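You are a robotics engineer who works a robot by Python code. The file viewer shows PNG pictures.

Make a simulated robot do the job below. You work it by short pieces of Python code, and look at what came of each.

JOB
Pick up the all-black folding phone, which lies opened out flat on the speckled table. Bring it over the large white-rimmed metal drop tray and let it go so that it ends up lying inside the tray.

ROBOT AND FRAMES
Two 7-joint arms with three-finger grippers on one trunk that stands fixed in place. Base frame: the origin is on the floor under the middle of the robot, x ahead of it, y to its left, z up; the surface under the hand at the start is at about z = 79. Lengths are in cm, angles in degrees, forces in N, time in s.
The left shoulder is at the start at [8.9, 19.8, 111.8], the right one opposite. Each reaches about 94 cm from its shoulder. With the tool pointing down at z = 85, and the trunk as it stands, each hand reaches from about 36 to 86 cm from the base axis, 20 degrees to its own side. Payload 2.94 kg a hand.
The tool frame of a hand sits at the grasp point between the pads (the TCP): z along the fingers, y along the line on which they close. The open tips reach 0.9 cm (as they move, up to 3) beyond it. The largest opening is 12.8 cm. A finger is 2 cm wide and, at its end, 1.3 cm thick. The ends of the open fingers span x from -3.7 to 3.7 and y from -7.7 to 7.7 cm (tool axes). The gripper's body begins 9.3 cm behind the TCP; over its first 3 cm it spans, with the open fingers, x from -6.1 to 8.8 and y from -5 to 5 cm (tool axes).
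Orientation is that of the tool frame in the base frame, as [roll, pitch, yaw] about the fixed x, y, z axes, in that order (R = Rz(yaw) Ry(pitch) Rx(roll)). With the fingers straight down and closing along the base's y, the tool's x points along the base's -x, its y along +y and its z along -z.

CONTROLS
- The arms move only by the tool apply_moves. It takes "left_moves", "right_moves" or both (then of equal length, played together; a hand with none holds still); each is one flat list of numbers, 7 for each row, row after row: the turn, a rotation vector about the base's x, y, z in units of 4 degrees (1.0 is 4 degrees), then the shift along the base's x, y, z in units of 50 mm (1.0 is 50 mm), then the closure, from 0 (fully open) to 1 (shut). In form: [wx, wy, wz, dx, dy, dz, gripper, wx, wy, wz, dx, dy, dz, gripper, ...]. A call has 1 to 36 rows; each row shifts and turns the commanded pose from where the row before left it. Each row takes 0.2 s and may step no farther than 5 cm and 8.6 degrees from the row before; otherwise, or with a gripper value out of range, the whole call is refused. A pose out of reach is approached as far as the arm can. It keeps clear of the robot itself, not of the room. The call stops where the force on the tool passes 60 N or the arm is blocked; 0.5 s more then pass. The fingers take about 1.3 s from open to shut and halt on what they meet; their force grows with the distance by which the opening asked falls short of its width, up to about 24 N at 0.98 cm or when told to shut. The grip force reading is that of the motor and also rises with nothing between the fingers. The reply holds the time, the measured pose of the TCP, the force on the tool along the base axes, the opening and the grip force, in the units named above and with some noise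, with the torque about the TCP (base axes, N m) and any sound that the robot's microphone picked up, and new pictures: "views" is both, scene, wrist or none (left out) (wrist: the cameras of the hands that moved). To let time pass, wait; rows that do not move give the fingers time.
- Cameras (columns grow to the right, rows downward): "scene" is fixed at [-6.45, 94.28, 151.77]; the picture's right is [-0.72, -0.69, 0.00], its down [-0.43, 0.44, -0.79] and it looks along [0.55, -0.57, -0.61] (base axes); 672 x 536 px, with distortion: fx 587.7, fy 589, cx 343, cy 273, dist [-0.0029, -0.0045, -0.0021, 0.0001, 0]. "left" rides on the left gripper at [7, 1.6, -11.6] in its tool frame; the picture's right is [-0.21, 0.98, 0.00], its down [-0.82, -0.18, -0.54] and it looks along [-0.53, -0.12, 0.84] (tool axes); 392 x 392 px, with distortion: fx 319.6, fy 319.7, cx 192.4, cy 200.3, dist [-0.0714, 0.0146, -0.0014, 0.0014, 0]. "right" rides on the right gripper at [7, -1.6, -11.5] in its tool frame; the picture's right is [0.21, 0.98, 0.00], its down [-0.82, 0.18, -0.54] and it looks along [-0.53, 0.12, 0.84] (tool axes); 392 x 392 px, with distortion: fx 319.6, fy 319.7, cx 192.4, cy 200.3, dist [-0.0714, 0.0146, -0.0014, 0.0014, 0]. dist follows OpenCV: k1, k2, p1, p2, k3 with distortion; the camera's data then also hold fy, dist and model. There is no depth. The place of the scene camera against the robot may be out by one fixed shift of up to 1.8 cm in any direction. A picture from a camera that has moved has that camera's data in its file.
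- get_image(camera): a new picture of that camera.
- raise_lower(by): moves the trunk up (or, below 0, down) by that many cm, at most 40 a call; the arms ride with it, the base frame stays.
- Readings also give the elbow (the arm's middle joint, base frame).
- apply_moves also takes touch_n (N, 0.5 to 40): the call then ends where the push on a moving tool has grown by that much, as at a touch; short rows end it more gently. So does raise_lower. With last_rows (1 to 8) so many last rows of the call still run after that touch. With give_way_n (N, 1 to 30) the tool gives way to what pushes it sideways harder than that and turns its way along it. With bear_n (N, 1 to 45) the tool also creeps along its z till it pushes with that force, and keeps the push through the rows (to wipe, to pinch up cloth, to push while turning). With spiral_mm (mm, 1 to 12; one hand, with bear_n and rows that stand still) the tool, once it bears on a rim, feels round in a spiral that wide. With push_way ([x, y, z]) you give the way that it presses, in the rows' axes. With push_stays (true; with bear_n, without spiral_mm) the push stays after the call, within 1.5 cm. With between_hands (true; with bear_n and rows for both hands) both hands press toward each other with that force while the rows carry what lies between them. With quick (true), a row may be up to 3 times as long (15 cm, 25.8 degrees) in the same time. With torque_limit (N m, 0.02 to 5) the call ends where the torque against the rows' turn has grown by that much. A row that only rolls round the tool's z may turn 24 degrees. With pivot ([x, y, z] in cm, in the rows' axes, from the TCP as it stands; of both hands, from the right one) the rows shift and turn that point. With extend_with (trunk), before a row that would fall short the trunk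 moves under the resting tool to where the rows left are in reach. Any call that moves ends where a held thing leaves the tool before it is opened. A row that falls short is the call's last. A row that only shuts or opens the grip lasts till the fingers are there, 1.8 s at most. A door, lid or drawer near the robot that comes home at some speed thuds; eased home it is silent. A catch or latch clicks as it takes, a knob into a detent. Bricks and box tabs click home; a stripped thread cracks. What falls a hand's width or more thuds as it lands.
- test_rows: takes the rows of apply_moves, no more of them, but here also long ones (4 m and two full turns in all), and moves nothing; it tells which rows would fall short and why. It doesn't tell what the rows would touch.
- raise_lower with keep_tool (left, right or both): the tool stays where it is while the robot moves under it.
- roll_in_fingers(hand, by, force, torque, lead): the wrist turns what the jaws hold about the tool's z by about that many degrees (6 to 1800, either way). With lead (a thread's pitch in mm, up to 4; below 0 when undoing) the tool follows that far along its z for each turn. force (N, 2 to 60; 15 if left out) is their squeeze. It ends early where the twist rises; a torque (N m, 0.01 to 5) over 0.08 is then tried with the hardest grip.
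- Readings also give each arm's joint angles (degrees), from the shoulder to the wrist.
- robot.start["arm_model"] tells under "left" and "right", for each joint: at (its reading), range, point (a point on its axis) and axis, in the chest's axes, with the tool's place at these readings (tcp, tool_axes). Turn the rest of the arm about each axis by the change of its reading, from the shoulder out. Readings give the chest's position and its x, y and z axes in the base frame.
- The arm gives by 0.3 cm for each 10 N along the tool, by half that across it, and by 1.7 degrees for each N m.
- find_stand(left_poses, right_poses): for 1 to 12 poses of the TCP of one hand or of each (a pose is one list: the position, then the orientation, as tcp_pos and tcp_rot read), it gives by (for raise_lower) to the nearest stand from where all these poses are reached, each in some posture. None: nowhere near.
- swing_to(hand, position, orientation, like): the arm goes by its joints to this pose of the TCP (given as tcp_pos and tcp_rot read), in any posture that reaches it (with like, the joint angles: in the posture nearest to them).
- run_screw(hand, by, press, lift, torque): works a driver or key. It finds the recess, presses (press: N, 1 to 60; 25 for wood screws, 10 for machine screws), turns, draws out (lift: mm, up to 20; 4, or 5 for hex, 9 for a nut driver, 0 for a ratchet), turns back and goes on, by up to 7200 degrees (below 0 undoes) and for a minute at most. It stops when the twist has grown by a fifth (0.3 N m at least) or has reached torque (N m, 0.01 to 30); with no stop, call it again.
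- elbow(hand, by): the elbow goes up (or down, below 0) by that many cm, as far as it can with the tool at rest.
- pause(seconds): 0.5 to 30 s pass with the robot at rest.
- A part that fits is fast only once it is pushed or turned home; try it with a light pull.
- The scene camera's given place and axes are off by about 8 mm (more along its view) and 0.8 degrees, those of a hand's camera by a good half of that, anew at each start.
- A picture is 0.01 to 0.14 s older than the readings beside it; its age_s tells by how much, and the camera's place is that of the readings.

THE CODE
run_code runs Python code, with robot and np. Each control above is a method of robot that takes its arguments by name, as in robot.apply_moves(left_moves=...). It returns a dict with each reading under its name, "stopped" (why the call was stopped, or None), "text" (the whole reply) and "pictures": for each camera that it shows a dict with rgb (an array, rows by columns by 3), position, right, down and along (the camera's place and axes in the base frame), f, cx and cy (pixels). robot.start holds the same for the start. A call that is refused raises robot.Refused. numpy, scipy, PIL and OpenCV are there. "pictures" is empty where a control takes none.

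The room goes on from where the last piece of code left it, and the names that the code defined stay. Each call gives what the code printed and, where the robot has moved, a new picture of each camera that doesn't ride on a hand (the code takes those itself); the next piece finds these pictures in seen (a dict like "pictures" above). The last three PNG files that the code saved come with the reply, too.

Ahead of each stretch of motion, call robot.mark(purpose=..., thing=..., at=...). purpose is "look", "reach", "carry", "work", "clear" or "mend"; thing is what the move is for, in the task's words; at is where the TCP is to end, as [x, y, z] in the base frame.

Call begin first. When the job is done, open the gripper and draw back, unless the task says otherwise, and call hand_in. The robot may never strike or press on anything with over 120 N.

Request:
begin()

```text
The code runs in /workdir/runs/start0.
time_s: 0.0
left_tcp_pos: [43.94, 47.08, 105.21]
left_tcp_rot: [179.9, -0.1, 180.0]
left_wrist_force: [-0.4, 0.1, 0.0]
left_moment: [0.01, -0.01, -0.01]
left_grip_width: 12.8
left_grip_force: 0.0
left_joint angles: [14.7, 93.8, 45.2, 104.9, 99.2, -115.2, 22.5]
left_elbow: [14.6, 55.81, 113.94]
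right_tcp_pos: [63.01, -3.77, 114.32]
right_tcp_rot: [-179.9, 0.1, 180.0]
right_wrist_force: [0.1, -0.4, 0.0]
right_moment: [0.03, -0.02, 0.03]
right_grip_width: 12.77
right_grip_force: 0.0
right_joint angles: [132.2, 50.3, -61.4, 77.1, -79.4, 113.0, -119.7]
right_elbow: [44.97, -28.9, 124.51]
trunk travel left (down, up): [-33.7, 21.0]
chest position: [6.77, -0.03, 113.26]
chest axes: [[0.8413, 0.0, -0.5406], [0.0, 1.0, 0.0], [0.5406, 0.0, 0.8413]]
at 0 s; pictures: scene
```

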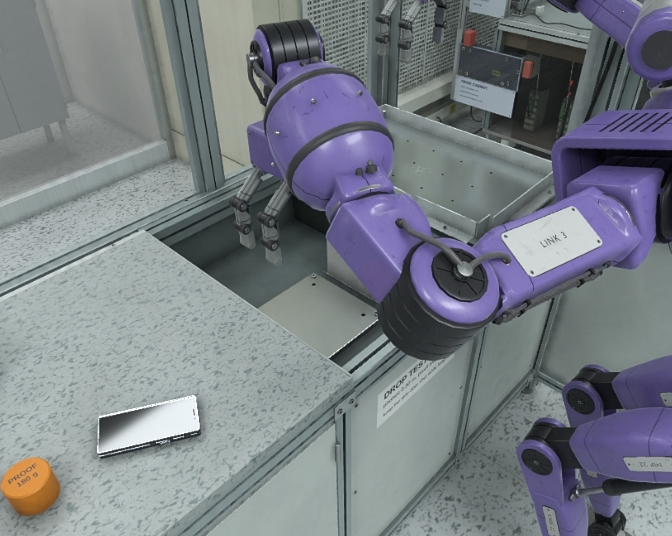

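```python
from PIL import Image
import cv2
print(robot.start.keys())
pics={}
for c in ['scene','left','right']:
    r=robot.get_image(camera=c)
    p=r['pictures'][c]; pics[c]=p
    print(c,{k:v for k,v in p.items() if k!='rgb'})
    Image.fromarray(p['rgb']).resize((p['rgb'].shape[1]*2,p['rgb'].shape[0]*2),Image.LANCZOS).save(c+'.png')
print(robot.start['arm_model'])
```

```text
dict_keys(['stopped', 'text', 'time_s', 'left_tcp_pos', 'left_tcp_rot', 'left_wrist_force', 'left_moment', 'left_grip_width', 'left_grip_force', 'left_joint angles', 'left_elbow', 'right_tcp_pos', 'right_tcp_rot', 'right_wrist_force', 'right_moment', 'right_grip_width', 'right_grip_force', 'right_joint angles', 'right_elbow', 'trunk travel left (down, up)', 'chest position', 'chest axes', 'pictures', 'arm_model'])
scene {'position': array([ -6.45,  94.28, 151.77]), 'right': array([-0.7217, -0.6922,  0.    ]), 'down': array([-0.4253,  0.4435, -0.789 ]), 'along': array([ 0.5461, -0.5694, -0.6144]), 'f': 587.7, 'cx': 343.0, 'cy': 273.0, 'fy': 589.0, 'dist': array([-0.0029, -0.0045, -0.0021,  0.0001,  0.    ]), 'model': 'radial', 'age_s': 0.07}
left {'position': array([ 37.03,  48.7 , 116.6 ]), 'right': array([2.156e-01, 9.765e-01, 5.000e-04]), 'down': array([ 0.8217, -0.1817,  0.5401]), 'along': array([ 0.5275, -0.1161, -0.8415]), 'f': 319.6, 'cx': 192.4, 'cy': 200.3, 'fy': 319.7, 'dist': array([-0.0714,  0.0146, -0.0014,  0.0014,  0.    ]), 'model': 'radial', 'age_s': 0.051}
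right {'position': array([ 56.02,  -5.24, 125.89]), 'right': array([-2.151e-01,  9.766e-01,  6.000e-04]), 'down': array([0.8208, 0.1804, 0.5421]), 'along': array([ 0.5292,  0.1172, -0.8404]), 'f': 319.6, 'cx': 192.4, 'cy': 200.3, 'fy': 319.7, 'dist': array([-0.0714,  0.0146, -0.0014,  0.0014,  0.    ]), 'model': 'radial', 'age_s': 0.049}
{'left': {'at': [14.75, 93.82, 45.2, 104.87, 99.17, -115.17, 22.46], 'range': [[-66.0, 170.0], [-23.0, 147.0], [-147.0, 147.0], [2.0, 144.0], [-164.0, 164.0], [-115.0, 115.0], [-172.0, 172.0]], 'point': [[2.0, 12.56, 0.0], [2.55, 19.84, 0.07], [3.19, 30.71, 0.88], [6.27, 55.78, 5.44], [11.95, 55.0, 15.06], [22.77, 47.09, 33.57], [25.75, 47.09, 28.94]], 'axis': [[0.0, -0.9553, -0.2955], [0.9671, -0.0752, 0.2432], [-0.0589, -0.9955, -0.074], [0.8607, -0.0131, -0.509], [-0.4737, 0.3459, -0.8099], [-0.3215, -0.9241, -0.2066], [-0.5406, 0.0, 0.8412]], 'slides': [False, False, False, False, False, False, False], 'tcp': [35.64, 47.09, 13.55], 'tool_axes': [[-0.8412, 0.0001, -0.5406], [0.0001, 1.0, 0.0001], [0.5406, 0.0, -0.8412]]}, 'right': {'at': [132.23, 50.31, -61.37, 77.05, -79.42, 113.03, -119.65], 'range': [[-66.0, 170.0], [-23.0, 147.0], [-147.0, 147.0], [2.0, 144.0], [-164.0, 164.0], [-115.0, 115.0], [-172.0, 172.0]], 'point': [[2.0, -12.56, 0.0], [3.6, -18.79, 3.44], [10.37, -22.68, 11.08], [26.27, -28.92, 30.24], [29.98, -22.04, 38.26], [33.89, -3.76, 51.41], [36.87, -3.76, 46.78]], 'axis': [[0.0, -0.9553, 0.2955], [0.6721, -0.2188, -0.7074], [0.6201, -0.3557, 0.6993], [-0.7838, -0.2433, 0.5713], [0.1711, 0.7997, 0.5754], [-0.7307, 0.4948, -0.4703], [0.5412, 0.0001, -0.8409]], 'slides': [False, False, False, False, False, False, False], 'tcp': [46.77, -3.76, 31.39], 'tool_axes': [[-0.8409, 0.0001, -0.5412], [0.0, 1.0, 0.0001], [0.5412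, 0.0001, -0.8409]]}}
at 0 s; pictures: scene.png, left.png, right.png
```

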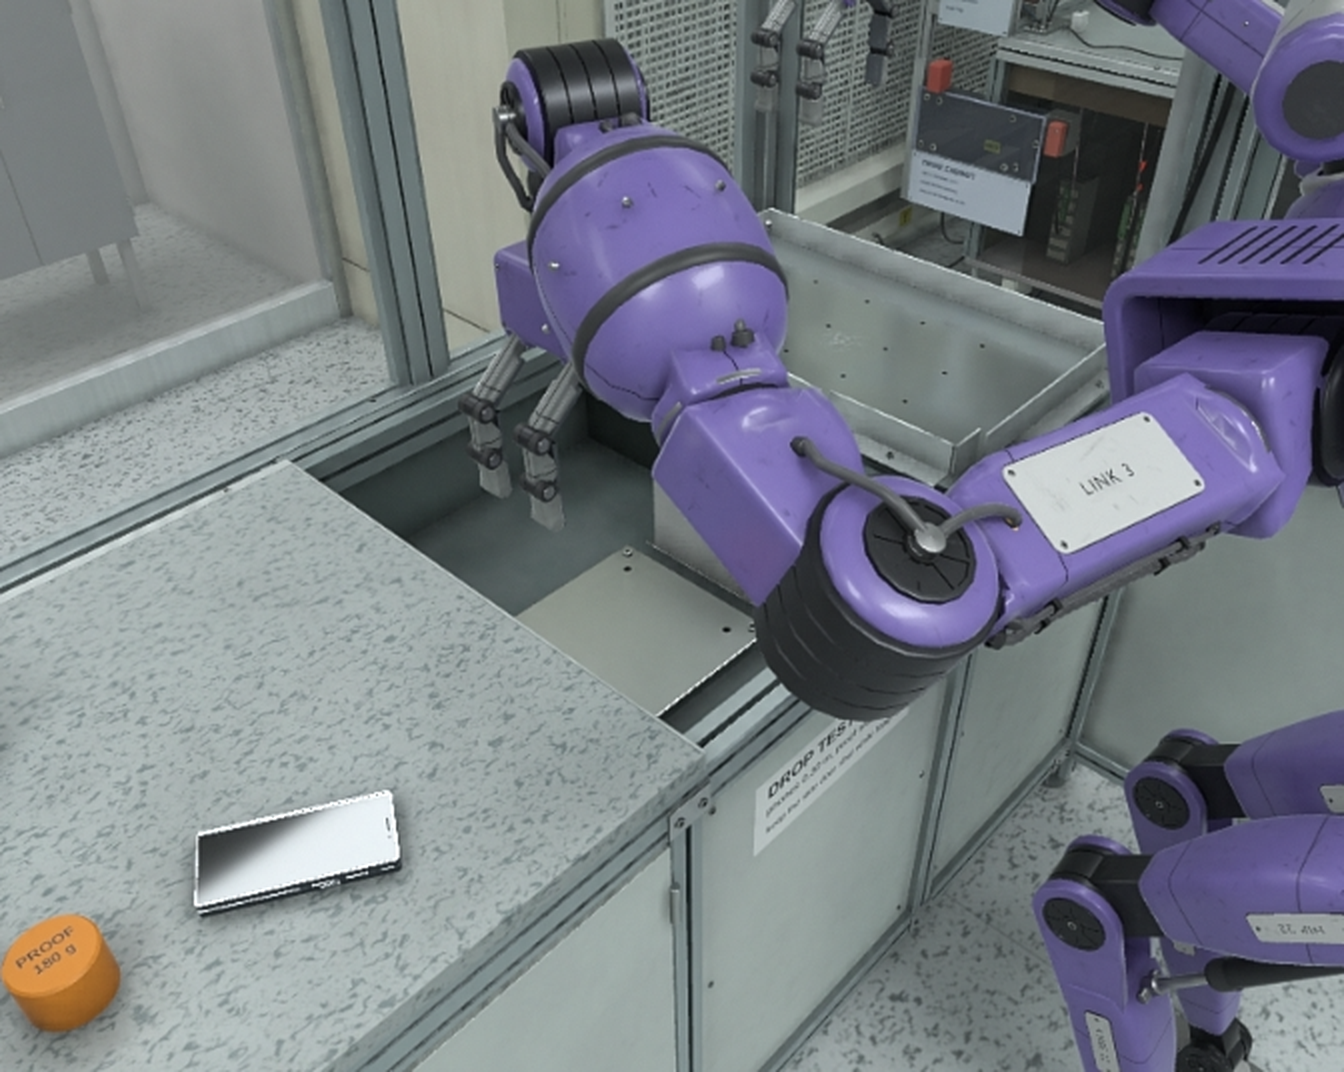

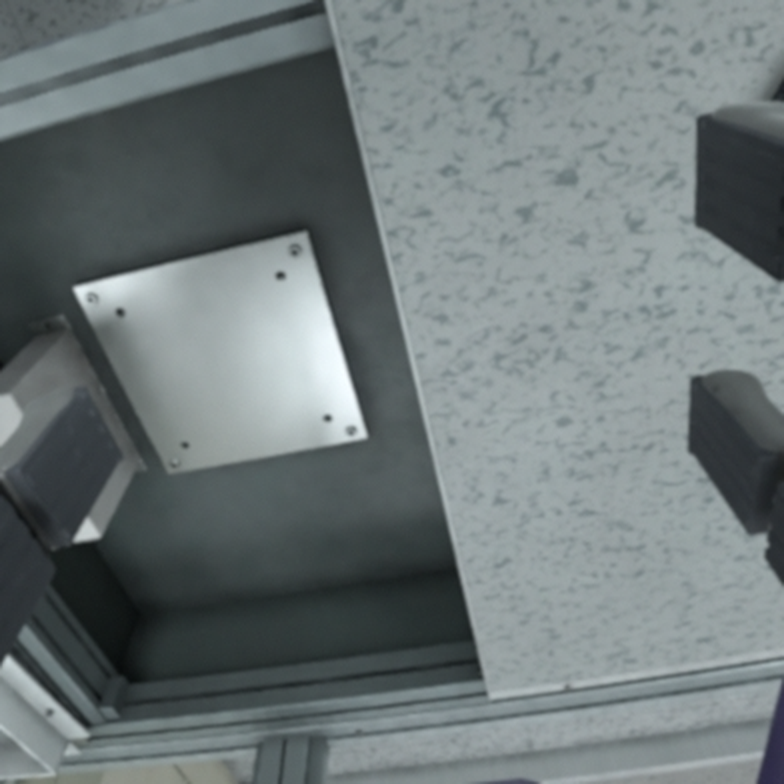

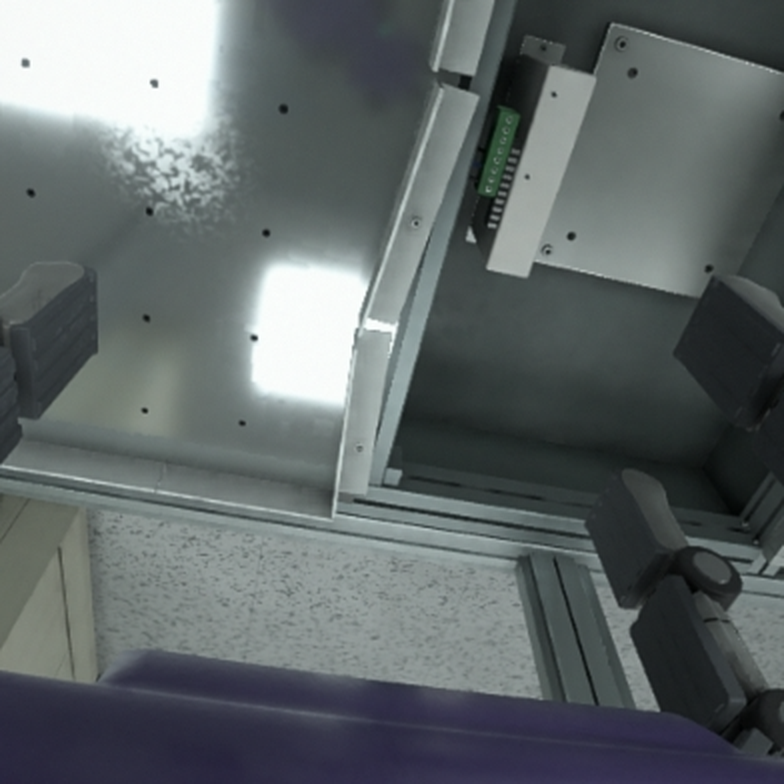

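```python
def ray(p,u,v):
    K=np.array([[p['f'],0,p['cx']],[0,p.get('fy',p['f']),p['cy']],[0,0,1]])
    xy=cv2.undistortPoints(np.array([[[u,v]]],float),K,np.array(p['dist'],float))[0,0]
    d=xy[0]*np.array(p['right'])+xy[1]*np.array(p['down'])+np.array(p['along'])
    return np.array(p['position'],float),d/np.linalg.norm(d)
def onz(p,u,v,z):
    o,d=ray(p,u,v); return o+d*(z-o[2])/d[2]
def proj(p,P):
    K=np.array([[p['f'],0,p['cx']],[0,p.get('fy',p['f']),p['cy']],[0,0,1]])
    Rm=np.array([p['right'],p['down'],p['along']])
    q=(np.atleast_2d(P)-p['position'])@Rm.T
    return cv2.projectPoints(q.astype(float),np.zeros(3),np.zeros(3),K,np.array(p['dist'],float))[0][:,0]
def tri(obs):
    A=np.zeros((3,3));b=np.zeros(3);rs=[]
    for p,u,v in obs:
        o,d=ray(p,u,v);M=np.eye(3)-np.outer(d,d);A+=M;b+=M@o;rs.append((o,M))
    X=np.linalg.solve(A,b)
    return X.round(2),[round(float(np.linalg.norm(M@(X-o))),2) for o,M in rs]
def crop(p,box,s,name):
    im=Image.fromarray(p['rgb']).crop(box); im.resize((im.width*s,im.height*s),Image.BICUBIC).save(name)
S=pics['scene'];L=pics['left'];Rr=pics['right']
crop(S,(80,380,220,470),8,'a.png')
crop(S,(360,80,580,260),5,'b.png')
crop(S,(0,200,200,536),3,'c.png')
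for uv in [(98,417),(196,395),(200,430),(98,453)]:
    print(uv,onz(S,*uv,80).round(1))
for uv in [(143,230),(352,376),(0,345),(30,500),(0,300),(170,536)]:
    print(uv,onz(S,*uv,79).round(1))
print(tri([(S,143,230),(L,245,348)]))
print(onz(L,390,45,79))
```

```text
(98, 417) [59.6 79.1 80. ]
(196, 395) [52.4 66.2 80. ]
(200, 430) [46.5 69.7 80. ]
(98, 453) [53.6 82.2 80. ]
(143, 230) [101.   46.5  79. ]
(352, 376) [38.1 45.7 79. ]
(0, 345) [87.2 83.1 79. ]
(30, 500) [54.2 92.1 79. ]
(0, 300) [99.5 78.2 79. ]
(170, 536) [36.3 81.8 79. ]
(array([101.86,  46.  ,  77.48]), [0.8, 0.8])
[45.53294352 69.03114913 79.        ]
at 0 s; pictures: a.png, b.png, c.png
```

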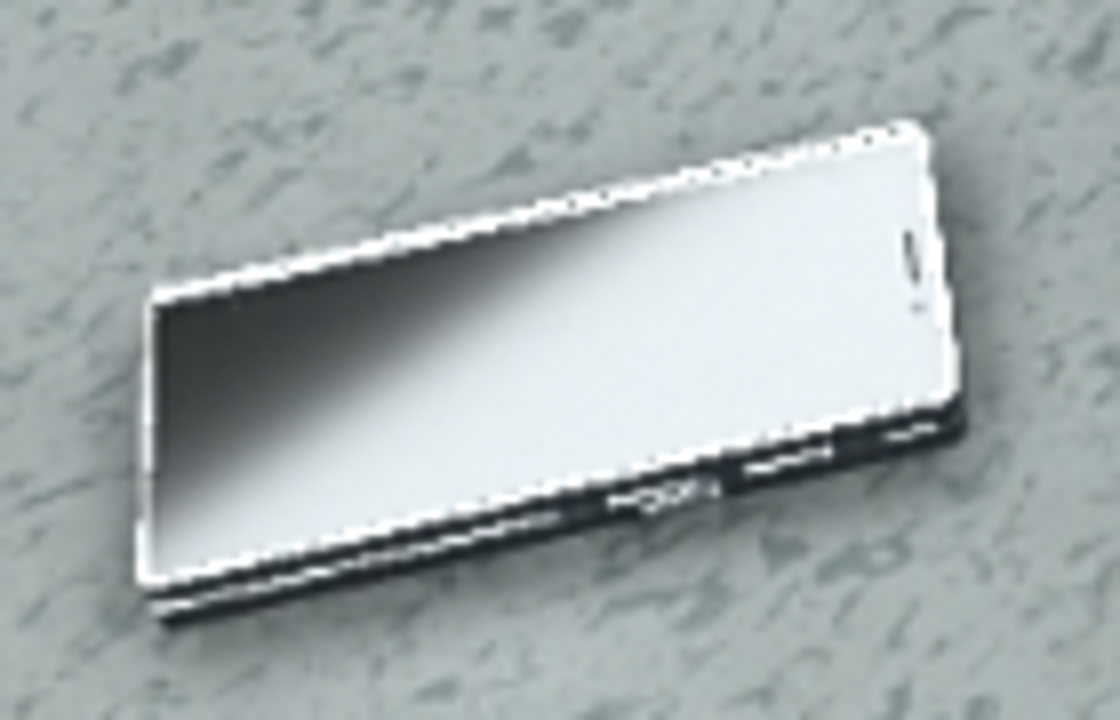

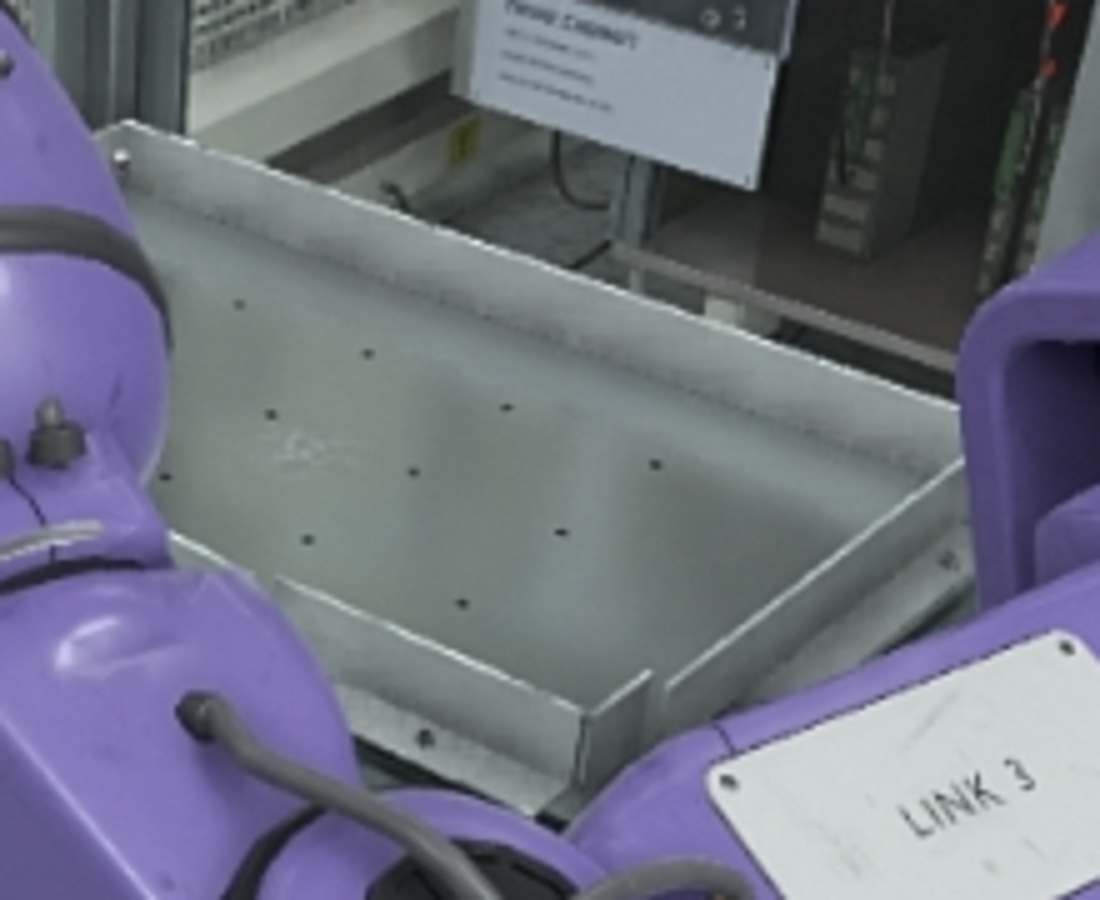

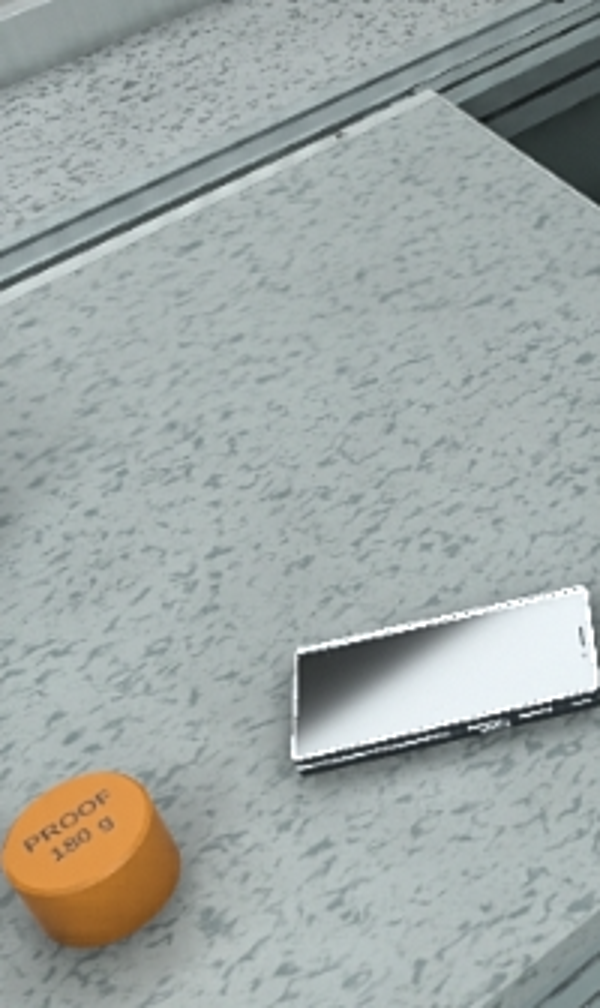

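```python
def sb(x,y): return (360+x/5-0.4,80+y/5-0.4)
holesS=[(239,304),(368,353),(507,407),(656,465),(271,414),(413,471),(561,532),(166,477),(308,540),(462,603)]
holesR=[(25,63),(154,83),(283,108),(31,192),(149,211),(266,233),(146,318),(254,338),(145,410),(242,423)]
for z in [77,79,81]:
    print(z)
    print([tuple(onz(S,*sb(*h),z)[:2].round(1)) for h in holesS].__repr__().replace('np.float64',''))
    print([tuple(onz(Rr,h[0]/2-.25,h[1]/2-.25,z)[:2].round(1)) for h in holesR].__repr__().replace('np.float64',''))
for z in [84,86]:
    print([onz(S,*sb(*h),z).round(1) for h in [(130,122),(583,714),(960,460),(955,408),(275,580)]], onz(Rr,166,258,z).round(1),onz(Rr,219,42,z).round(1))
```

```text
77
[((89.8), (-33.2)), ((80.6), (-33.3)), ((71.1), (-33.3)), ((61.6), (-33.2)), ((80.0), (-23.7)), ((70.5), (-23.8)), ((61.2), (-23.8)), ((79.5), (-14.3)), ((70.1), (-14.2)), ((60.8), (-14.5))]
[((64.8), (-29.1)), ((64.4), (-20.0)), ((64.2), (-10.9)), ((74.0), (-29.2)), ((73.7), (-20.1)), ((73.5), (-10.9)), ((83.0), (-20.1)), ((82.9), (-10.8)), ((92.6), (-20.0)), ((92.1), (-11.0))]
79
[((87.2), (-29.8)), ((78.3), (-29.9)), ((69.1), (-29.9)), ((59.8), (-29.8)), ((77.6), (-20.5)), ((68.5), (-20.7)), ((59.4), (-20.6)), ((77.2), (-11.4)), ((68.0), (-11.3)), ((59.0), (-11.6))]
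[((64.4), (-28.2)), ((64.0), (-19.4)), ((63.8), (-10.6)), ((73.3), (-28.2)), ((72.9), (-19.5)), ((72.8), (-10.7)), ((81.9), (-19.5)), ((81.8), (-10.6)), ((91.1), (-19.4)), ((90.6), (-10.7))]
81
[((84.7), (-26.3)), ((75.9), (-26.5)), ((67.0), (-26.4)), ((58.0), (-26.4)), ((75.3), (-17.4)), ((66.4), (-17.5)), ((57.6), (-17.5)), ((74.9), (-8.5)), ((66.0), (-8.4)), ((57.2), (-8.7))]
[((64.1), (-27.2)), ((63.7), (-18.8)), ((63.5), (-10.4)), ((72.5), (-27.3)), ((72.2), (-18.9)), ((72.1), (-10.5)), ((80.8), (-18.9)), ((80.7), (-10.4)), ((89.6), (-18.8)), ((89.1), (-10.5))]
[array([101., -36.,  84.]), array([45.5, -0.5, 84. ]), array([ 44.9, -31.8,  84. ]), array([ 47.7, -36.6,  84. ]), array([61.7, -0.2, 84. ])] [95.3 -1.4 84. ] [59.7 -1.1 84. ]
[array([ 97.8, -32.2,  86. ]), array([44. ,  2.3, 86. ]), array([ 43.4, -28.1,  86. ]), array([ 46.1, -32.7,  86. ]), array([59.7,  2.6, 86. ])] [93.4 -1.5 86. ] [59.5 -1.3 86. ]
at 0 s; pictures: none, as the robot has not moved
```

```python
from scipy.spatial.transform import Rotation as Rot
def prof(n):
    t=np.linspace(0,1,n+1); s=t-np.sin(2*np.pi*t)/(2*np.pi)*0.6
    return s
def line_rows(dp,rv=(0,0,0),g0=0,g1=0,n=None,vmax=3.5,wmax=7.5):
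    dp=np.array(dp,float);rv=np.array(rv,float)
    if n is None: n=int(max(2,np.ceil(1.6*max(np.linalg.norm(dp)/vmax,np.linalg.norm(rv)/wmax))))
    s=prof(n);rows=[]
    for i in range(n):
        d=s[i+1]-s[i]
        rows+=list(rv*d/4)+list(dp*d/5)+[g0+(g1-g0)*s[i+1]]
    return [float(x) for x in rows]
p0=np.array(robot.start['left_tcp_pos'])
rows=line_rows(np.array([51,73,96])-p0,(0,0,60),0,0.2)
print(len(rows)//7)
rows2=rows+line_rows([1,1,-14.5],(0,0,0),.2,.2)
print(robot.test_rows(left_moves=rows2)['text'])
for yaw in [180,150,120,90]:
    print(yaw,robot.find_stand(left_poses=[[52,74,81.5,180,0,-120],[58,-13,82,180,0,yaw],[58,-13,92,180,0,yaw]])['text'])
crop(S,(360,340,470,440),9,'a.png')
crop(S,(360,0,672,200),4,'b.png')
print(onz(S,531,385,0),onz(S,540,372,5))
```

```text
13
left hand would fall short: row 11, 12, 13, 14, 15, 16, 17, 18, 19, 20 (row 11: the arm would meet the robot's body; short by 0.6 cm and 1.0 degrees; another posture of the arm reaches the last pose; with extend_with the robot looks for a place from which the rows are in reach)
180 by: None
150 by: None
120 by: None
90 by: None
[ 39.95648153 -45.91737913   0.        ] [ 39.15270175 -48.46859125   5.        ]
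at 0 s; pictures: scene, a.png, b.png
```

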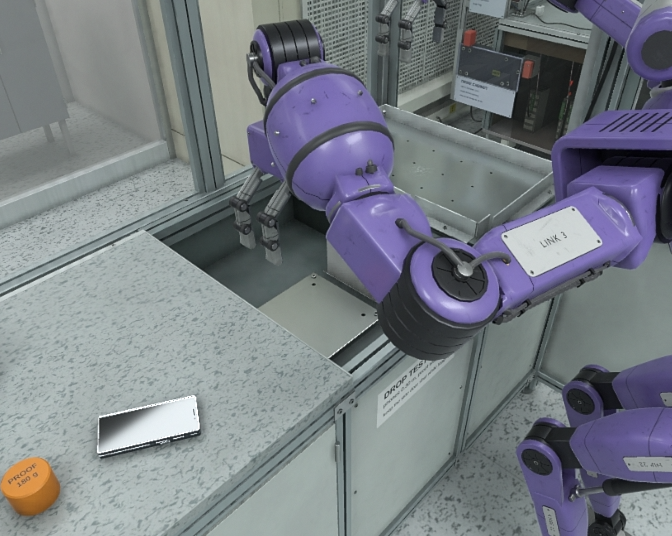

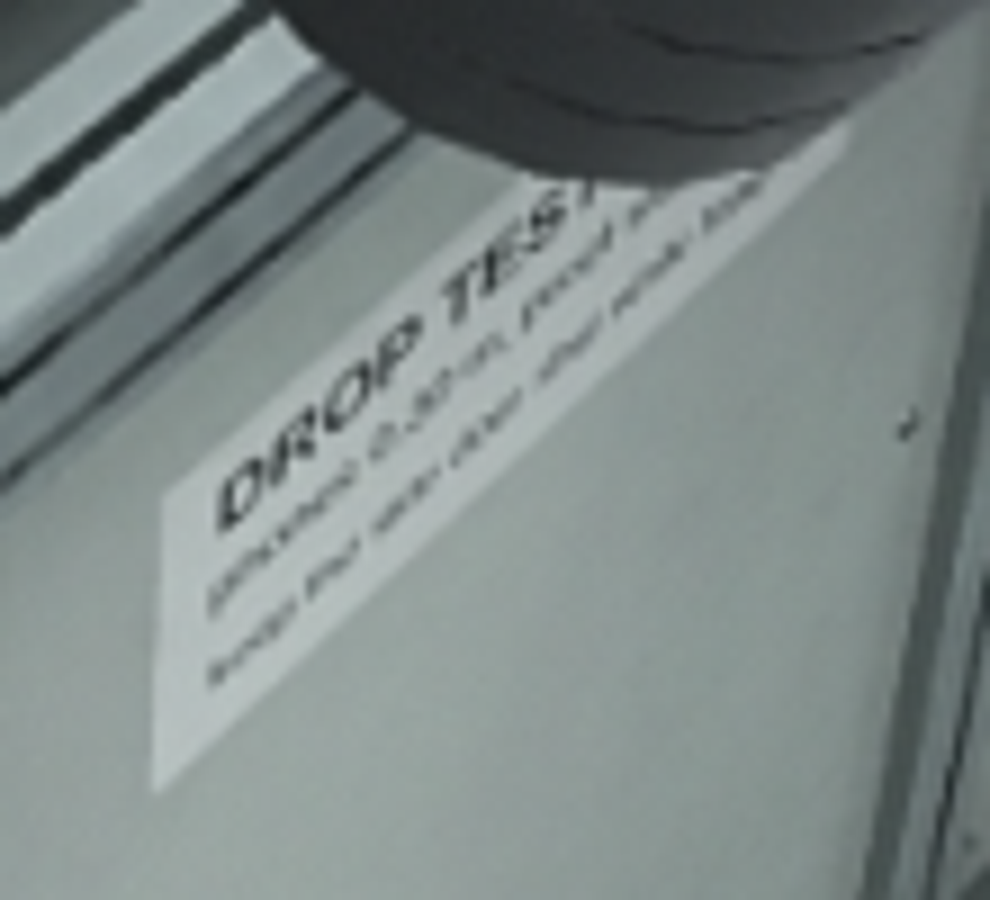

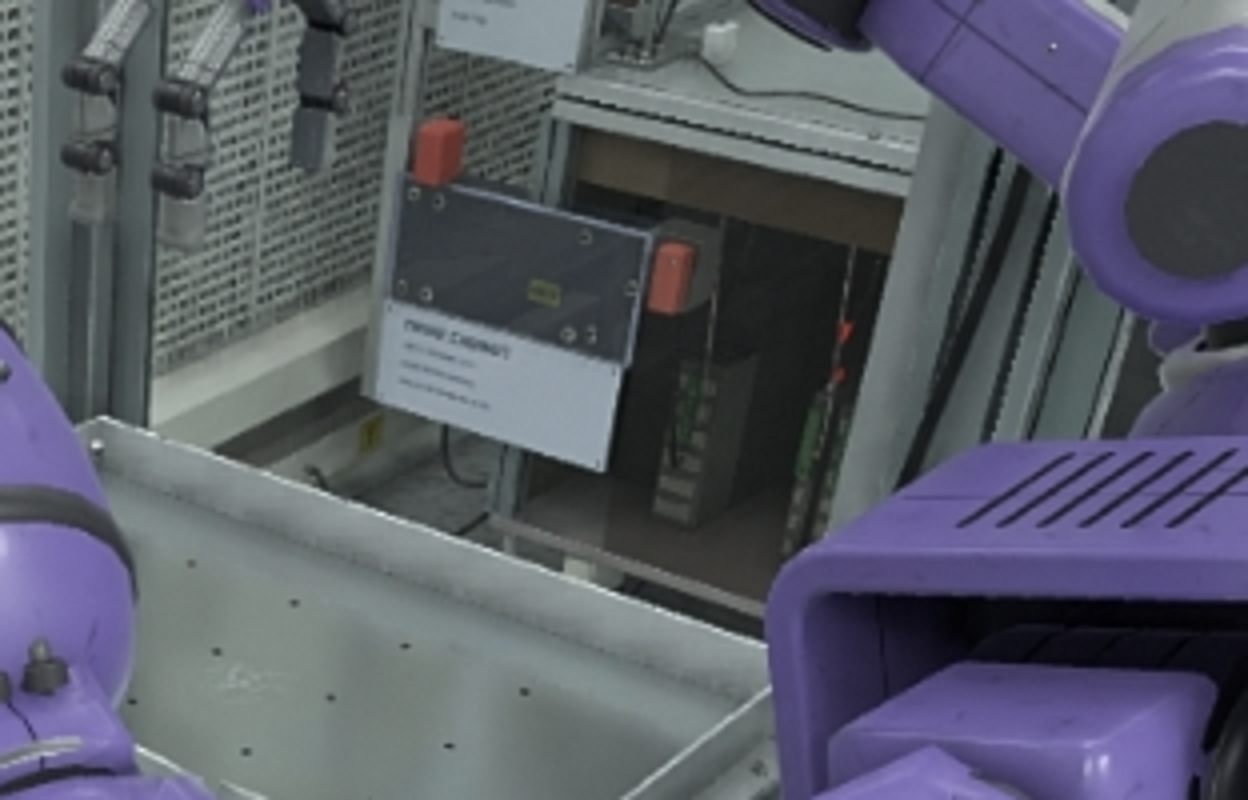

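```python
for pose in [[52,74,81.5,180,0,-120],[52,74,81.5,180,0,60],[51,73,96,180,0,-120],[51,73,96,180,0,60],[51,73,90,180,0,-120],[58,-13,82,180,0,180],[58,-13,82,180,0,90],[52,-10,82,180,0,180],[52,-10,82,180,0,90],[52,-10,90,180,0,90],[52,20,90,180,0,150]]:
    print(pose,robot.find_stand(left_poses=[pose])['text'])
for yaw in [60,-120,0,30]:
  for tgt in [[51,73,96],[51,73,90]]:
    rows=line_rows(np.array(tgt)-p0,(0,0,yaw),0,0.2,wmax=8.5)
    rows2=rows+line_rows(np.array([52,74,81.5])-tgt,(0,0,0),.2,.2)
    print(yaw,tgt,len(rows)//7,robot.test_rows(left_moves=rows2)['text'])
```

```text
[52, 74, 81.5, 180, 0, -120] by: None
[52, 74, 81.5, 180, 0, 60] by: None
[51, 73, 96, 180, 0, -120] by: None
[51, 73, 96, 180, 0, 60] by: None
[51, 73, 90, 180, 0, -120] by: None
[58, -13, 82, 180, 0, 180] by: 0.0
[58, -13, 82, 180, 0, 90] by: 0.0
[52, -10, 82, 180, 0, 180] by: 0.0
[52, -10, 82, 180, 0, 90] by: 0.0
[52, -10, 90, 180, 0, 90] by: 10.0
[52, 20, 90, 180, 0, 150] by: 0.0
60 [51, 73, 96] 13 left hand would fall short: row 11, 12, 13, 14, 15, 16, 17, 18, 19, 20 (row 11: the arm would meet the robot's body; short by 0.6 cm and 1.0 degrees; another posture of the arm reaches the last pose; with extend_with the robot looks for a place from which the rows are in reach)
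60 [51, 73, 90] 15 left hand would fall short: row 12, 13, 14, 15, 16, 17, 18, 19 (row 12: the arm would meet the robot's body; short by 1.0 cm and 2.0 degrees; another posture of the arm reaches the last pose; with extend_with the robot looks for a place from which the rows are in reach)
-120 [51, 73, 96] 23 left hand would fall short: row 20, 21, 22, 23, 24, 25, 26, 27, 28, 29, 30 (row 20: the arm would meet the robot's body; short by 0.8 cm and 3.0 degrees; another posture of the arm reaches the last pose; with extend_with the robot looks for a place from which the rows are in reach)
-120 [51, 73, 90] 23 left hand would fall short: row 18, 19, 20, 21, 22, 23, 24, 25, 26, 27 (row 18: the arm would meet the robot's body; short by 0.6 cm and 3.0 degrees; another posture of the arm reaches the last pose; with extend_with the robot looks for a place from which the rows are in reach)
0 [51, 73, 96] 13 left hand would fall short: row 11, 12, 13, 15, 16, 17, 18, 19, 20 (row 11: the arm would meet the robot's body; short by 0.8 cm and 0.0 degrees; another posture of the arm reaches the last pose; with extend_with the robot looks for a place from which the rows are in reach)
0 [51, 73, 90] 15 left hand would fall short: row 12, 13, 14, 15, 16, 17, 18, 19 (row 12: the arm would meet the robot's body; short by 1.2 cm and 0.0 degrees; another posture of the arm reaches the last pose; with extend_with the robot looks for a place from which the rows are in reach)
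30 [51, 73, 96] 13 left hand would fall short: row 11, 12, 13, 14, 15, 16, 17, 18, 19, 20 (row 11: the arm would meet the robot's body; short by 0.6 cm and 1.0 degrees; another posture of the arm reaches the last pose; with extend_with the robot looks for a place from which the rows are in reach)
30 [51, 73, 90] 15 left hand would fall short: row 12, 13, 14, 15, 16, 17, 18, 19 (row 12: the arm would meet the robot's body; short by 1.2 cm and 1.0 degrees; another posture of the arm reaches the last pose; with extend_with the robot looks for a place from which the rows are in reach)
at 0 s; pictures: scene
```

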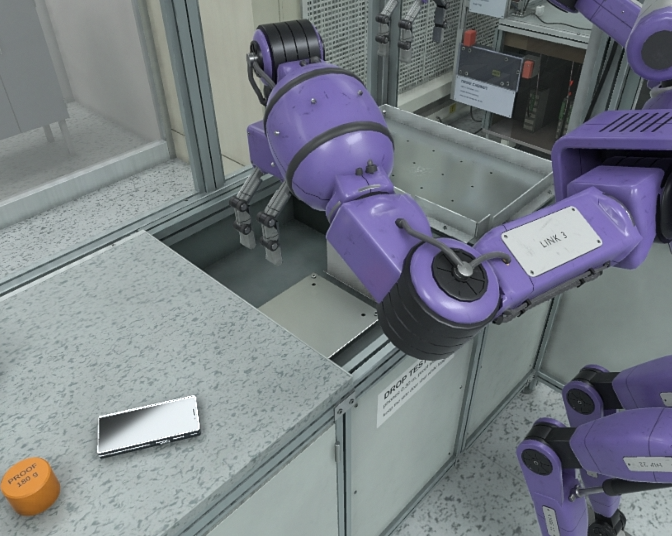

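```python
def avg(c,n=6):
    ps=[robot.get_image(camera=c)['pictures'][c] for _ in range(n)]
    p=dict(ps[0]); p['rgb']=np.mean([q['rgb'] for q in ps],0).round().astype(np.uint8)
    for k in ['position','right','down','along']: p[k]=np.mean([q[k] for q in ps],0)
    return p
S0=avg('scene');L0=avg('left');R0=avg('right')
def ortho(p,z,x0,x1,y0,y1,res=0.1):
    xs=np.arange(x1,x0,-res);ys=np.arange(y1,y0,-res)
    X,Y=np.meshgrid(xs,ys,indexing='ij')
    uv=proj(p,np.c_[X.ravel(),Y.ravel(),np.full(X.size,z)]).reshape(*X.shape,2).astype(np.float32)
    return cv2.remap(p['rgb'],uv[...,0],uv[...,1],cv2.INTER_CUBIC)
a=ortho(S0,79,30,105,40,100);b=ortho(L0,79,30,105,40,100)
Image.fromarray(np.hstack([a,b])).save('a.png')
def hp(im):
    g=im.mean(2).astype(np.float32);return cv2.GaussianBlur(g,(0,0),1.2)-cv2.GaussianBlur(g,(0,0),10)
A=hp(a);B=hp(b)
for x,y in [(47,52),(48,60),(56,52),(58,62),(65,55),(66,64),(75,52),(75,62),(85,55)]:
    i=int((105-x)*10);j=int((100-y)*10)
    t=B[i-35:i+35,j-35:j+35]; w=A[i-85:i+85,j-85:j+85]
    m=cv2.matchTemplate(w,t,cv2.TM_CCOEFF_NORMED);_,mx,_,loc=cv2.minMaxLoc(m)
    print(x,y,round(mx,2),'scene-left dx,dy',-(loc[1]-50)/10,-(loc[0]-50)/10)
```

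```text
47 52 0.96 scene-left dx,dy 3.6 -0.1
48 60 0.85 scene-left dx,dy 3.4 -0.2
56 52 0.93 scene-left dx,dy 3.5 -0.1
58 62 0.93 scene-left dx,dy 3.3 -0.1
65 55 0.95 scene-left dx,dy 3.3 0.0
66 64 0.22 scene-left dx,dy 3.2 -0.2
75 52 0.94 scene-left dx,dy 3.2 0.1
75 62 0.64 scene-left dx,dy 3.0 -0.1
85 55 0.94 scene-left dx,dy 3.0 0.1
at 0 s; pictures: a.png
```

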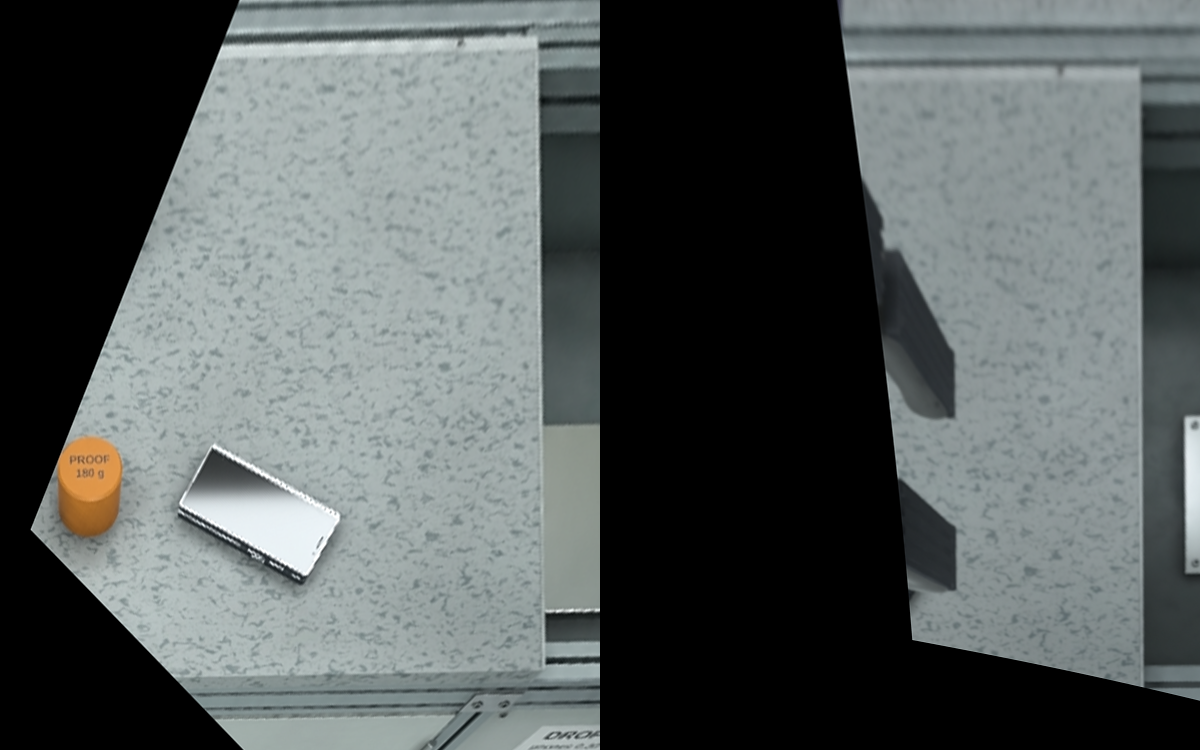

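```python
from scipy.optimize import least_squares
AM=robot.start['arm_model']
def fk(hand,q,st=None):
    st=st or robot.start
    m=AM[hand];Rm=np.eye(3);t=np.zeros(3);pts=[]
    for i in range(7):
        p=np.array(m['point'][i]);a=np.array(m['axis'][i]);a=a/np.linalg.norm(a)
        pts.append(Rm@p+t)
        Ri=Rot.from_rotvec(a*np.radians(q[i]-m['at'][i])).as_matrix()
        t=t+Rm@(p-Ri@p);Rm=Rm@Ri
    C=np.array(st['chest axes']).T;c=np.array(st['chest position'])
    return c+C@(Rm@np.array(m['tcp'])+t), C@Rm@np.array(m['tool_axes']).T, np.array([c+C@p for p in pts])
print(fk('left',AM['left']['at']));print(fk('right',AM['right']['at']))
def ik(hand,pos,rpy,q0,st=None):
    Rt=Rot.from_euler('xyz',rpy,degrees=True).as_matrix();rg=np.array(AM[hand]['range'])
    def f(q):
        p,Rm,_=fk(hand,q,st);return np.r_[p-pos,np.degrees(Rot.from_matrix(Rm@Rt.T).as_rotvec())*.5,(q-q0)*0.002]
    s=least_squares(f,np.clip(q0,rg[:,0]+.01,rg[:,1]-.01),bounds=(rg[:,0],rg[:,1]))
    return s.x.round(1),np.linalg.norm(s.fun[:6]).round(2)
u=np.array([np.cos(np.radians(61)),np.sin(np.radians(61)),0])
for s in [0,1,2,3]:
  for z in [81.5,88,95]:
    P=np.array([49.6,74.5,z])-s*u
    q,e=ik('left',P,[180,0,-119],np.array(AM['left']['at']))
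    print(s,z,robot.find_stand(left_poses=[[*map(float,P),180,0,-119]])['text'],q,e,fk('left',q)[2][3].round(1))
for s in [0,1,2]:
    G=np.array([49.6,74.5,81.5])-s*u
    tgt=G-3*u+[0,0,12]
    rows=line_rows(tgt-p0,(0,0,61),0,0.2)
    print(s,len(rows)//7,robot.test_rows(left_moves=rows+line_rows(G-tgt,(0,0,0),.2,.2))['text'])
```

```text
(array([ 44.079062,  47.06    , 105.392631]), array([[-9.9994992e-01,  1.3819000e-04,  5.4060000e-05],
       [ 1.0000000e-04,  1.0000000e+00,  0.0000000e+00],
       [-5.4060000e-05,  3.0070000e-05, -9.9994992e-01]]), array([[  8.4526  ,  12.53    , 112.1788  ],
       [  8.953157,  19.81    , 111.940361],
       [  9.929475,  30.68    , 112.27583 ],
       [ 14.985815,  55.75    , 114.44711 ],
       [ 24.964971,  54.97    , 119.469808],
       [ 44.074343,  47.06    , 129.192979],
       [ 44.078439,  47.06    , 123.686772]]))
(array([ 63.087035,  -3.79    , 114.384545]), array([[-1.00002189e+00,  5.40600000e-05,  7.21020000e-04],
       [ 1.00000000e-04,  1.00000000e+00,  1.00000000e-04],
       [-7.21020000e-04,  8.41300000e-05, -1.00002189e+00]]), array([[  8.4526  , -12.59    , 112.1788  ],
       [ 11.658344, -18.82    , 114.207912],
       [ 21.484129, -22.71    , 116.975582],
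       [ 45.218695, -28.95    , 124.49935 ],
       [ 52.67553 , -22.07    , 129.24095 ],
       [ 63.073903,  -3.79    , 138.190299],
       [ 63.077999,  -3.79    , 132.684092]]))
0 81.5 by: None [ 50.5  77.8   6.8  40.4  63.4 -93.9  25.4] 0.0 [ 23.9  52.7 104.4]
0 88 by: None [ 52.3  82.6   6.9  42.5  65.3 -99.5  26.6] 0.0 [ 23.7  53.3 107.5]
0 95 by: None [  59.8   86.8    4.7   41.    64.1 -105.7   25.6] 0.01 [ 24.6  53.2 111. ]
1 81.5 by: -10.0 [ 45.5  78.3   8.7  45.7  65.9 -94.2  28.6] 0.0 [ 22.2  53.2 104.2]
1 88 by: None [ 46.8  83.3   9.1  47.5  68.5 -99.5  29.7] 0.0 [ 22.1  53.8 107.4]
1 95 by: None [  53.1   87.9    7.3   46.1   68.7 -105.6   29. ] 0.0 [ 22.9  53.9 110.8]
2 81.5 by: -10.0 [ 41.1  78.6  10.5  50.4  68.  -94.2  31.4] 0.0 [ 20.8  53.6 104. ]
2 88 by: 0.0 [ 41.8  84.   11.2  52.   71.4 -99.2  32.6] 0.0 [ 20.7  54.3 107.4]
2 95 by: 0.0 [  46.8   89.2    9.8   50.6   72.9 -104.9   32.2] 0.0 [ 21.4  54.4 111.1]
3 81.5 by: -10.0 [ 37.1  78.9  12.2  54.6  69.8 -94.1  34. ] 0.0 [ 19.5  54.  103.9]
3 88 by: 0.0 [ 37.   84.6  13.4  56.   73.9 -98.7  35.2] 0.0 [ 19.4  54.7 107.5]
3 95 by: 0.0 [  40.5   90.4   12.4   54.6   77.  -103.9   35. ] 0.0 [ 20.   54.8 111.4]
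0 14 left hand would fall short: row 15, 16, 17, 18, 19, 20 (row 15: the arm would meet the robot's body; short by 0.9 cm and 0.0 degrees; another posture of the arm reaches the last pose; with extend_with the robot looks for a place from which the rows are in reach)
1 14 left hand would fall short: row 16, 17, 18, 19, 20 (row 16: the arm would meet the robot's body; short by 1.0 cm and 0.0 degrees; another posture of the arm reaches the last pose; with extend_with the robot looks for a place from which the rows are in reach)
2 14 every row is in reach
at 0 s; pictures: scene
```

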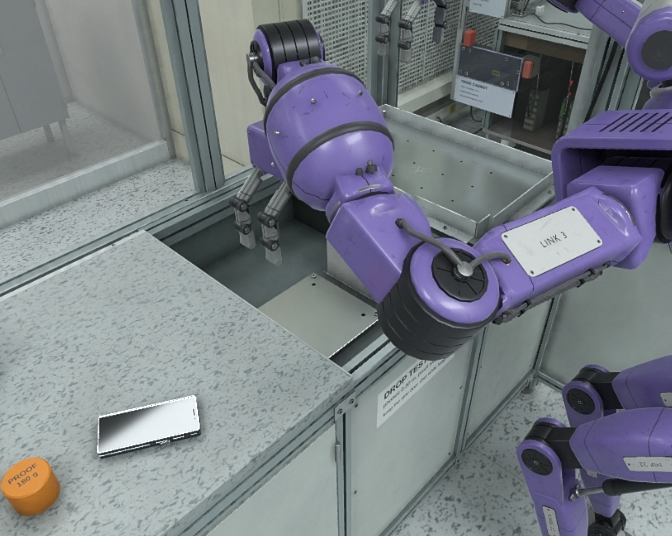

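```python
def long_rows(wps,start,yaw0=0,g=0.2):
    rows=[];p=np.array(start,float);y=yaw0
    for P,yaw in wps:
        P=np.array(P,float);rows+=[0,0,(yaw-y)/4,*((P-p)/5),g];p=P;y=yaw
    return [float(x) for x in rows]
G=np.array([49.6,74.5,81.5])-2*u
H=G-3*u+[0,0,12]
r0=np.array(robot.start['right_tcp_pos'])
for T in [[56,-12],[60,-15],[64,-17]]:
 for yaw in [0,-30,-60]:
  for RT in [r0,[63,-20,125],[75,-22,120]]:
    wps=[(H,61),(G,61),(G-2*u+[0,0,10],61),([54,35,93],30),([*T,92],yaw),([*T,82],yaw)]
    rw=[(r0,0),(r0,0),(r0,0),(RT,0),(RT,0),(RT,0)]
    print(T,yaw,RT,robot.test_rows(left_moves=long_rows(wps,p0),right_moves=long_rows(rw,r0,g=0))['text'])
```

```text
degrees; another posture of the arm reaches the last pose; with extend_with the robot looks for a place from which the rows are in reach)
[60, -15] 0 [63, -20, 125] left hand would fall short: row 5, 6 (row 5: the arm would meet the robot's body; short by 34.0 cm and 20.0 degrees; another posture of the arm reaches the last pose; with extend_with the robot looks for a place from which the rows are in reach)
right hand would fall short: row 4, 5, 6 (row 4: the arm would meet the robot's body; short by 14.5 cm and 0.0 degrees; another posture of the arm reaches the last pose; with extend_with the robot looks for a place from which the rows are in reach)
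[60, -15] 0 [75, -22, 120] left hand would fall short: row 5, 6 (row 5: the arm would meet the robot's body; short by 34.0 cm and 20.0 degrees; another posture of the arm reaches the last pose; with extend_with the robot looks for a place from which the rows are in reach)
right hand would fall short: row 4, 5, 6 (row 4: the arm would meet the robot's body; short by 13.5 cm and 0.0 degrees; the last pose is in reach with the trunk moved by 5.0 cm; with extend_with the robot looks for a place from which the rows are in reach)
[60, -15] -30 [ 63.01  -3.77 114.32] left hand would fall short: row 5, 6 (row 5: the arm would meet the robot's body; short by 34.3 cm and 41.0 degrees; the last pose is in reach with the trunk moved by 5.0 cm; with extend_with the robot looks for a place from which the rows are in reach)
[60, -15] -30 [63, -20, 125] left hand would fall short: row 5, 6 (row 5: the arm would meet the robot's body; short by 34.3 cm and 41.0 degrees; the last pose is in reach with the trunk moved by 5.0 cm; with extend_with the robot looks for a place from which the rows are in reach)
right hand would fall short: row 4, 5, 6 (row 4: the arm would meet the robot's body; short by 14.5 cm and 0.0 degrees; another posture of the arm reaches the last pose; with extend_with the robot looks for a place from which the rows are in reach)
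[60, -15] -30 [75, -22, 120] left hand would fall short: row 5, 6 (row 5: the arm would meet the robot's body; short by 34.3 cm and 41.0 degrees; the last pose is in reach with the trunk moved by 5.0 cm; with extend_with the robot looks for a place from which the rows are in reach)
right hand would fall short: row 4, 5, 6 (row 4: the arm would meet the robot's body; short by 13.5 cm and 0.0 degrees; the last pose is in reach with the trunk moved by 5.0 cm; with extend_with the robot looks for a place from which the rows are in reach)
[60, -15] -60 [ 63.01  -3.77 114.32] left hand would fall short: row 5, 6 (row 5: the arm would meet the robot's body; short by 34.0 cm and 61.0 degrees; the last pose is in reach with the trunk moved by 5.0 cm; with extend_with the robot looks for a place from which the rows are in reach)
[60, -15] -60 [63, -20, 125] left hand would fall short: row 5, 6 (row 5: the arm would meet the robot's body; short by 34.0 cm and 61.0 degrees; the last pose is in reach with the trunk moved by 5.0 cm; with extend_with the robot looks for a place from which the rows are in reach)
right hand would fall short: row 4, 5, 6 (row 4: the arm would meet the robot's body; short by 14.5 cm and 0.0 degrees; another posture of the arm reaches the last pose; with extend_with the robot looks for a place from which the rows are in reach)
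[60, -15] -60 [75, -22, 120] left hand would fall short: row 5, 6 (row 5: the arm would meet the robot's body; short by 34.0 cm and 61.0 degrees; the last pose is in reach with the trunk moved by 5.0 cm; with extend_with the robot looks for a place from which the rows are in reach)
right hand would fall short: row 4, 5, 6 (row 4: the arm would meet the robot's body; short by 13.5 cm and 0.0 degrees; the last pose is in reach with the trunk moved by 5.0 cm; with extend_with the robot looks for a place from which the rows are in reach)
[64, -17] 0 [ 63.01  -3.77 114.32] left hand would fall short: row 5, 6 (row 5: the arm would meet the robot's body; short by 37.6 cm and 21.0 degrees; the last pose is in reach with the trunk moved by 5.0 cm; with extend_with the robot looks for a place from which the rows are in reach)
[64, -17] 0 [63, -20, 125] left hand would fall short: row 5, 6 (row 5: the arm would meet the robot's body; short by 37.6 cm and 21.0 degrees; the last pose is in reach with the trunk moved by 5.0 cm; with extend_with the robot looks for a place from which the rows are in reach)
right hand would fall short: row 4, 5, 6 (row 4: the arm would meet the robot's body; short by 14.5 cm and 0.0 degrees; another posture of the arm reaches the last pose; with extend_with the robot looks for a place from which the rows are in reach)
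[64, -17] 0 [75, -22, 120] left hand would fall short: row 5, 6 (row 5: the arm would meet the robot's body; short by 37.6 cm and 21.0 degrees; the last pose is in reach with the trunk moved by 5.0 cm; with extend_with the robot looks for a place from which the rows are in reach)
right hand would fall short: row 4, 5, 6 (row 4: the arm would meet the robot's body; short by 13.5 cm and 0.0 degrees; the last pose is in reach with the trunk moved by 5.0 cm; with extend_with the robot looks for a place from which the rows are in reach)
[64, -17] -30 [ 63.01  -3.77 114.32] left hand would fall short: row 5, 6 (row 5: the arm would meet the robot's body; short by 37.6 cm and 42.0 degrees; the last pose is in reach with the trunk moved by 5.0 cm; with extend_with the robot looks for a place from which the rows are in reach)
[64, -17] -30 [63, -20, 125] left hand would fall short: row 5, 6 (row 5: the arm would meet the robot's body; short by 37.6 cm and 42.0 degrees; the last pose is in reach with the trunk moved by 5.0 cm; with extend_with the robot looks for a place from which the rows are in reach)
right hand would fall short: row 4, 5, 6 (row 4: the arm would meet the robot's body; short by 14.5 cm and 0.0 degrees; another posture of the arm reaches the last pose; with extend_with the robot looks for a place from which the rows are in reach)
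[64, -17] -30 [75, -22, 120] left hand would fall short: row 5, 6 (row 5: the arm would meet the robot's body; short by 37.6 cm and 42.0 degrees; the last pose is in reach with the trunk moved by 5.0 cm; with extend_with the robot looks for a place from which the rows are in reach)
right hand would fall short: row 4, 5, 6 (row 4: the arm would meet the robot's body; short by 13.5 cm and 0.0 degrees; the last pose is in reach with the trunk moved by 5.0 cm; with extend_with the robot looks for a place from which the rows are in reach)
[64, -17] -60 [ 63.01  -3.77 114.32] left hand would fall short: row 5, 6 (row 5: the arm would meet the robot's body; short by 37.9 cm and 64.0 degrees; the last pose is in reach with the trunk moved by 5.0 cm; with extend_with the robot looks for a place from which the rows are in reach)
[64, -17] -60 [63, -20, 125] left hand would fall short: row 5, 6 (row 5: the arm would meet the robot's body; short by 37.9 cm and 64.0 degrees; the last pose is in reach with the trunk moved by 5.0 cm; with extend_with the robot looks for a place from which the rows are in reach)
right hand would fall short: row 4, 5, 6 (row 4: the arm would meet the robot's body; short by 14.5 cm and 0.0 degrees; another posture of the arm reaches the last pose; with extend_with the robot looks for a place from which the rows are in reach)
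[64, -17] -60 [75, -22, 120] left hand would fall short: row 5, 6 (row 5: the arm would meet the robot's body; short by 37.9 cm and 64.0 degrees; the last pose is in reach with the trunk moved by 5.0 cm; with extend_with the robot looks for a place from which the rows are in reach)
right hand would fall short: row 4, 5, 6 (row 4: the arm would meet the robot's body; short by 13.5 cm and 0.0 degrees; the last pose is in reach with the trunk moved by 5.0 cm; with extend_with the robot looks for a place from which the rows are in reach)
at 0 s; pictures: scene
```

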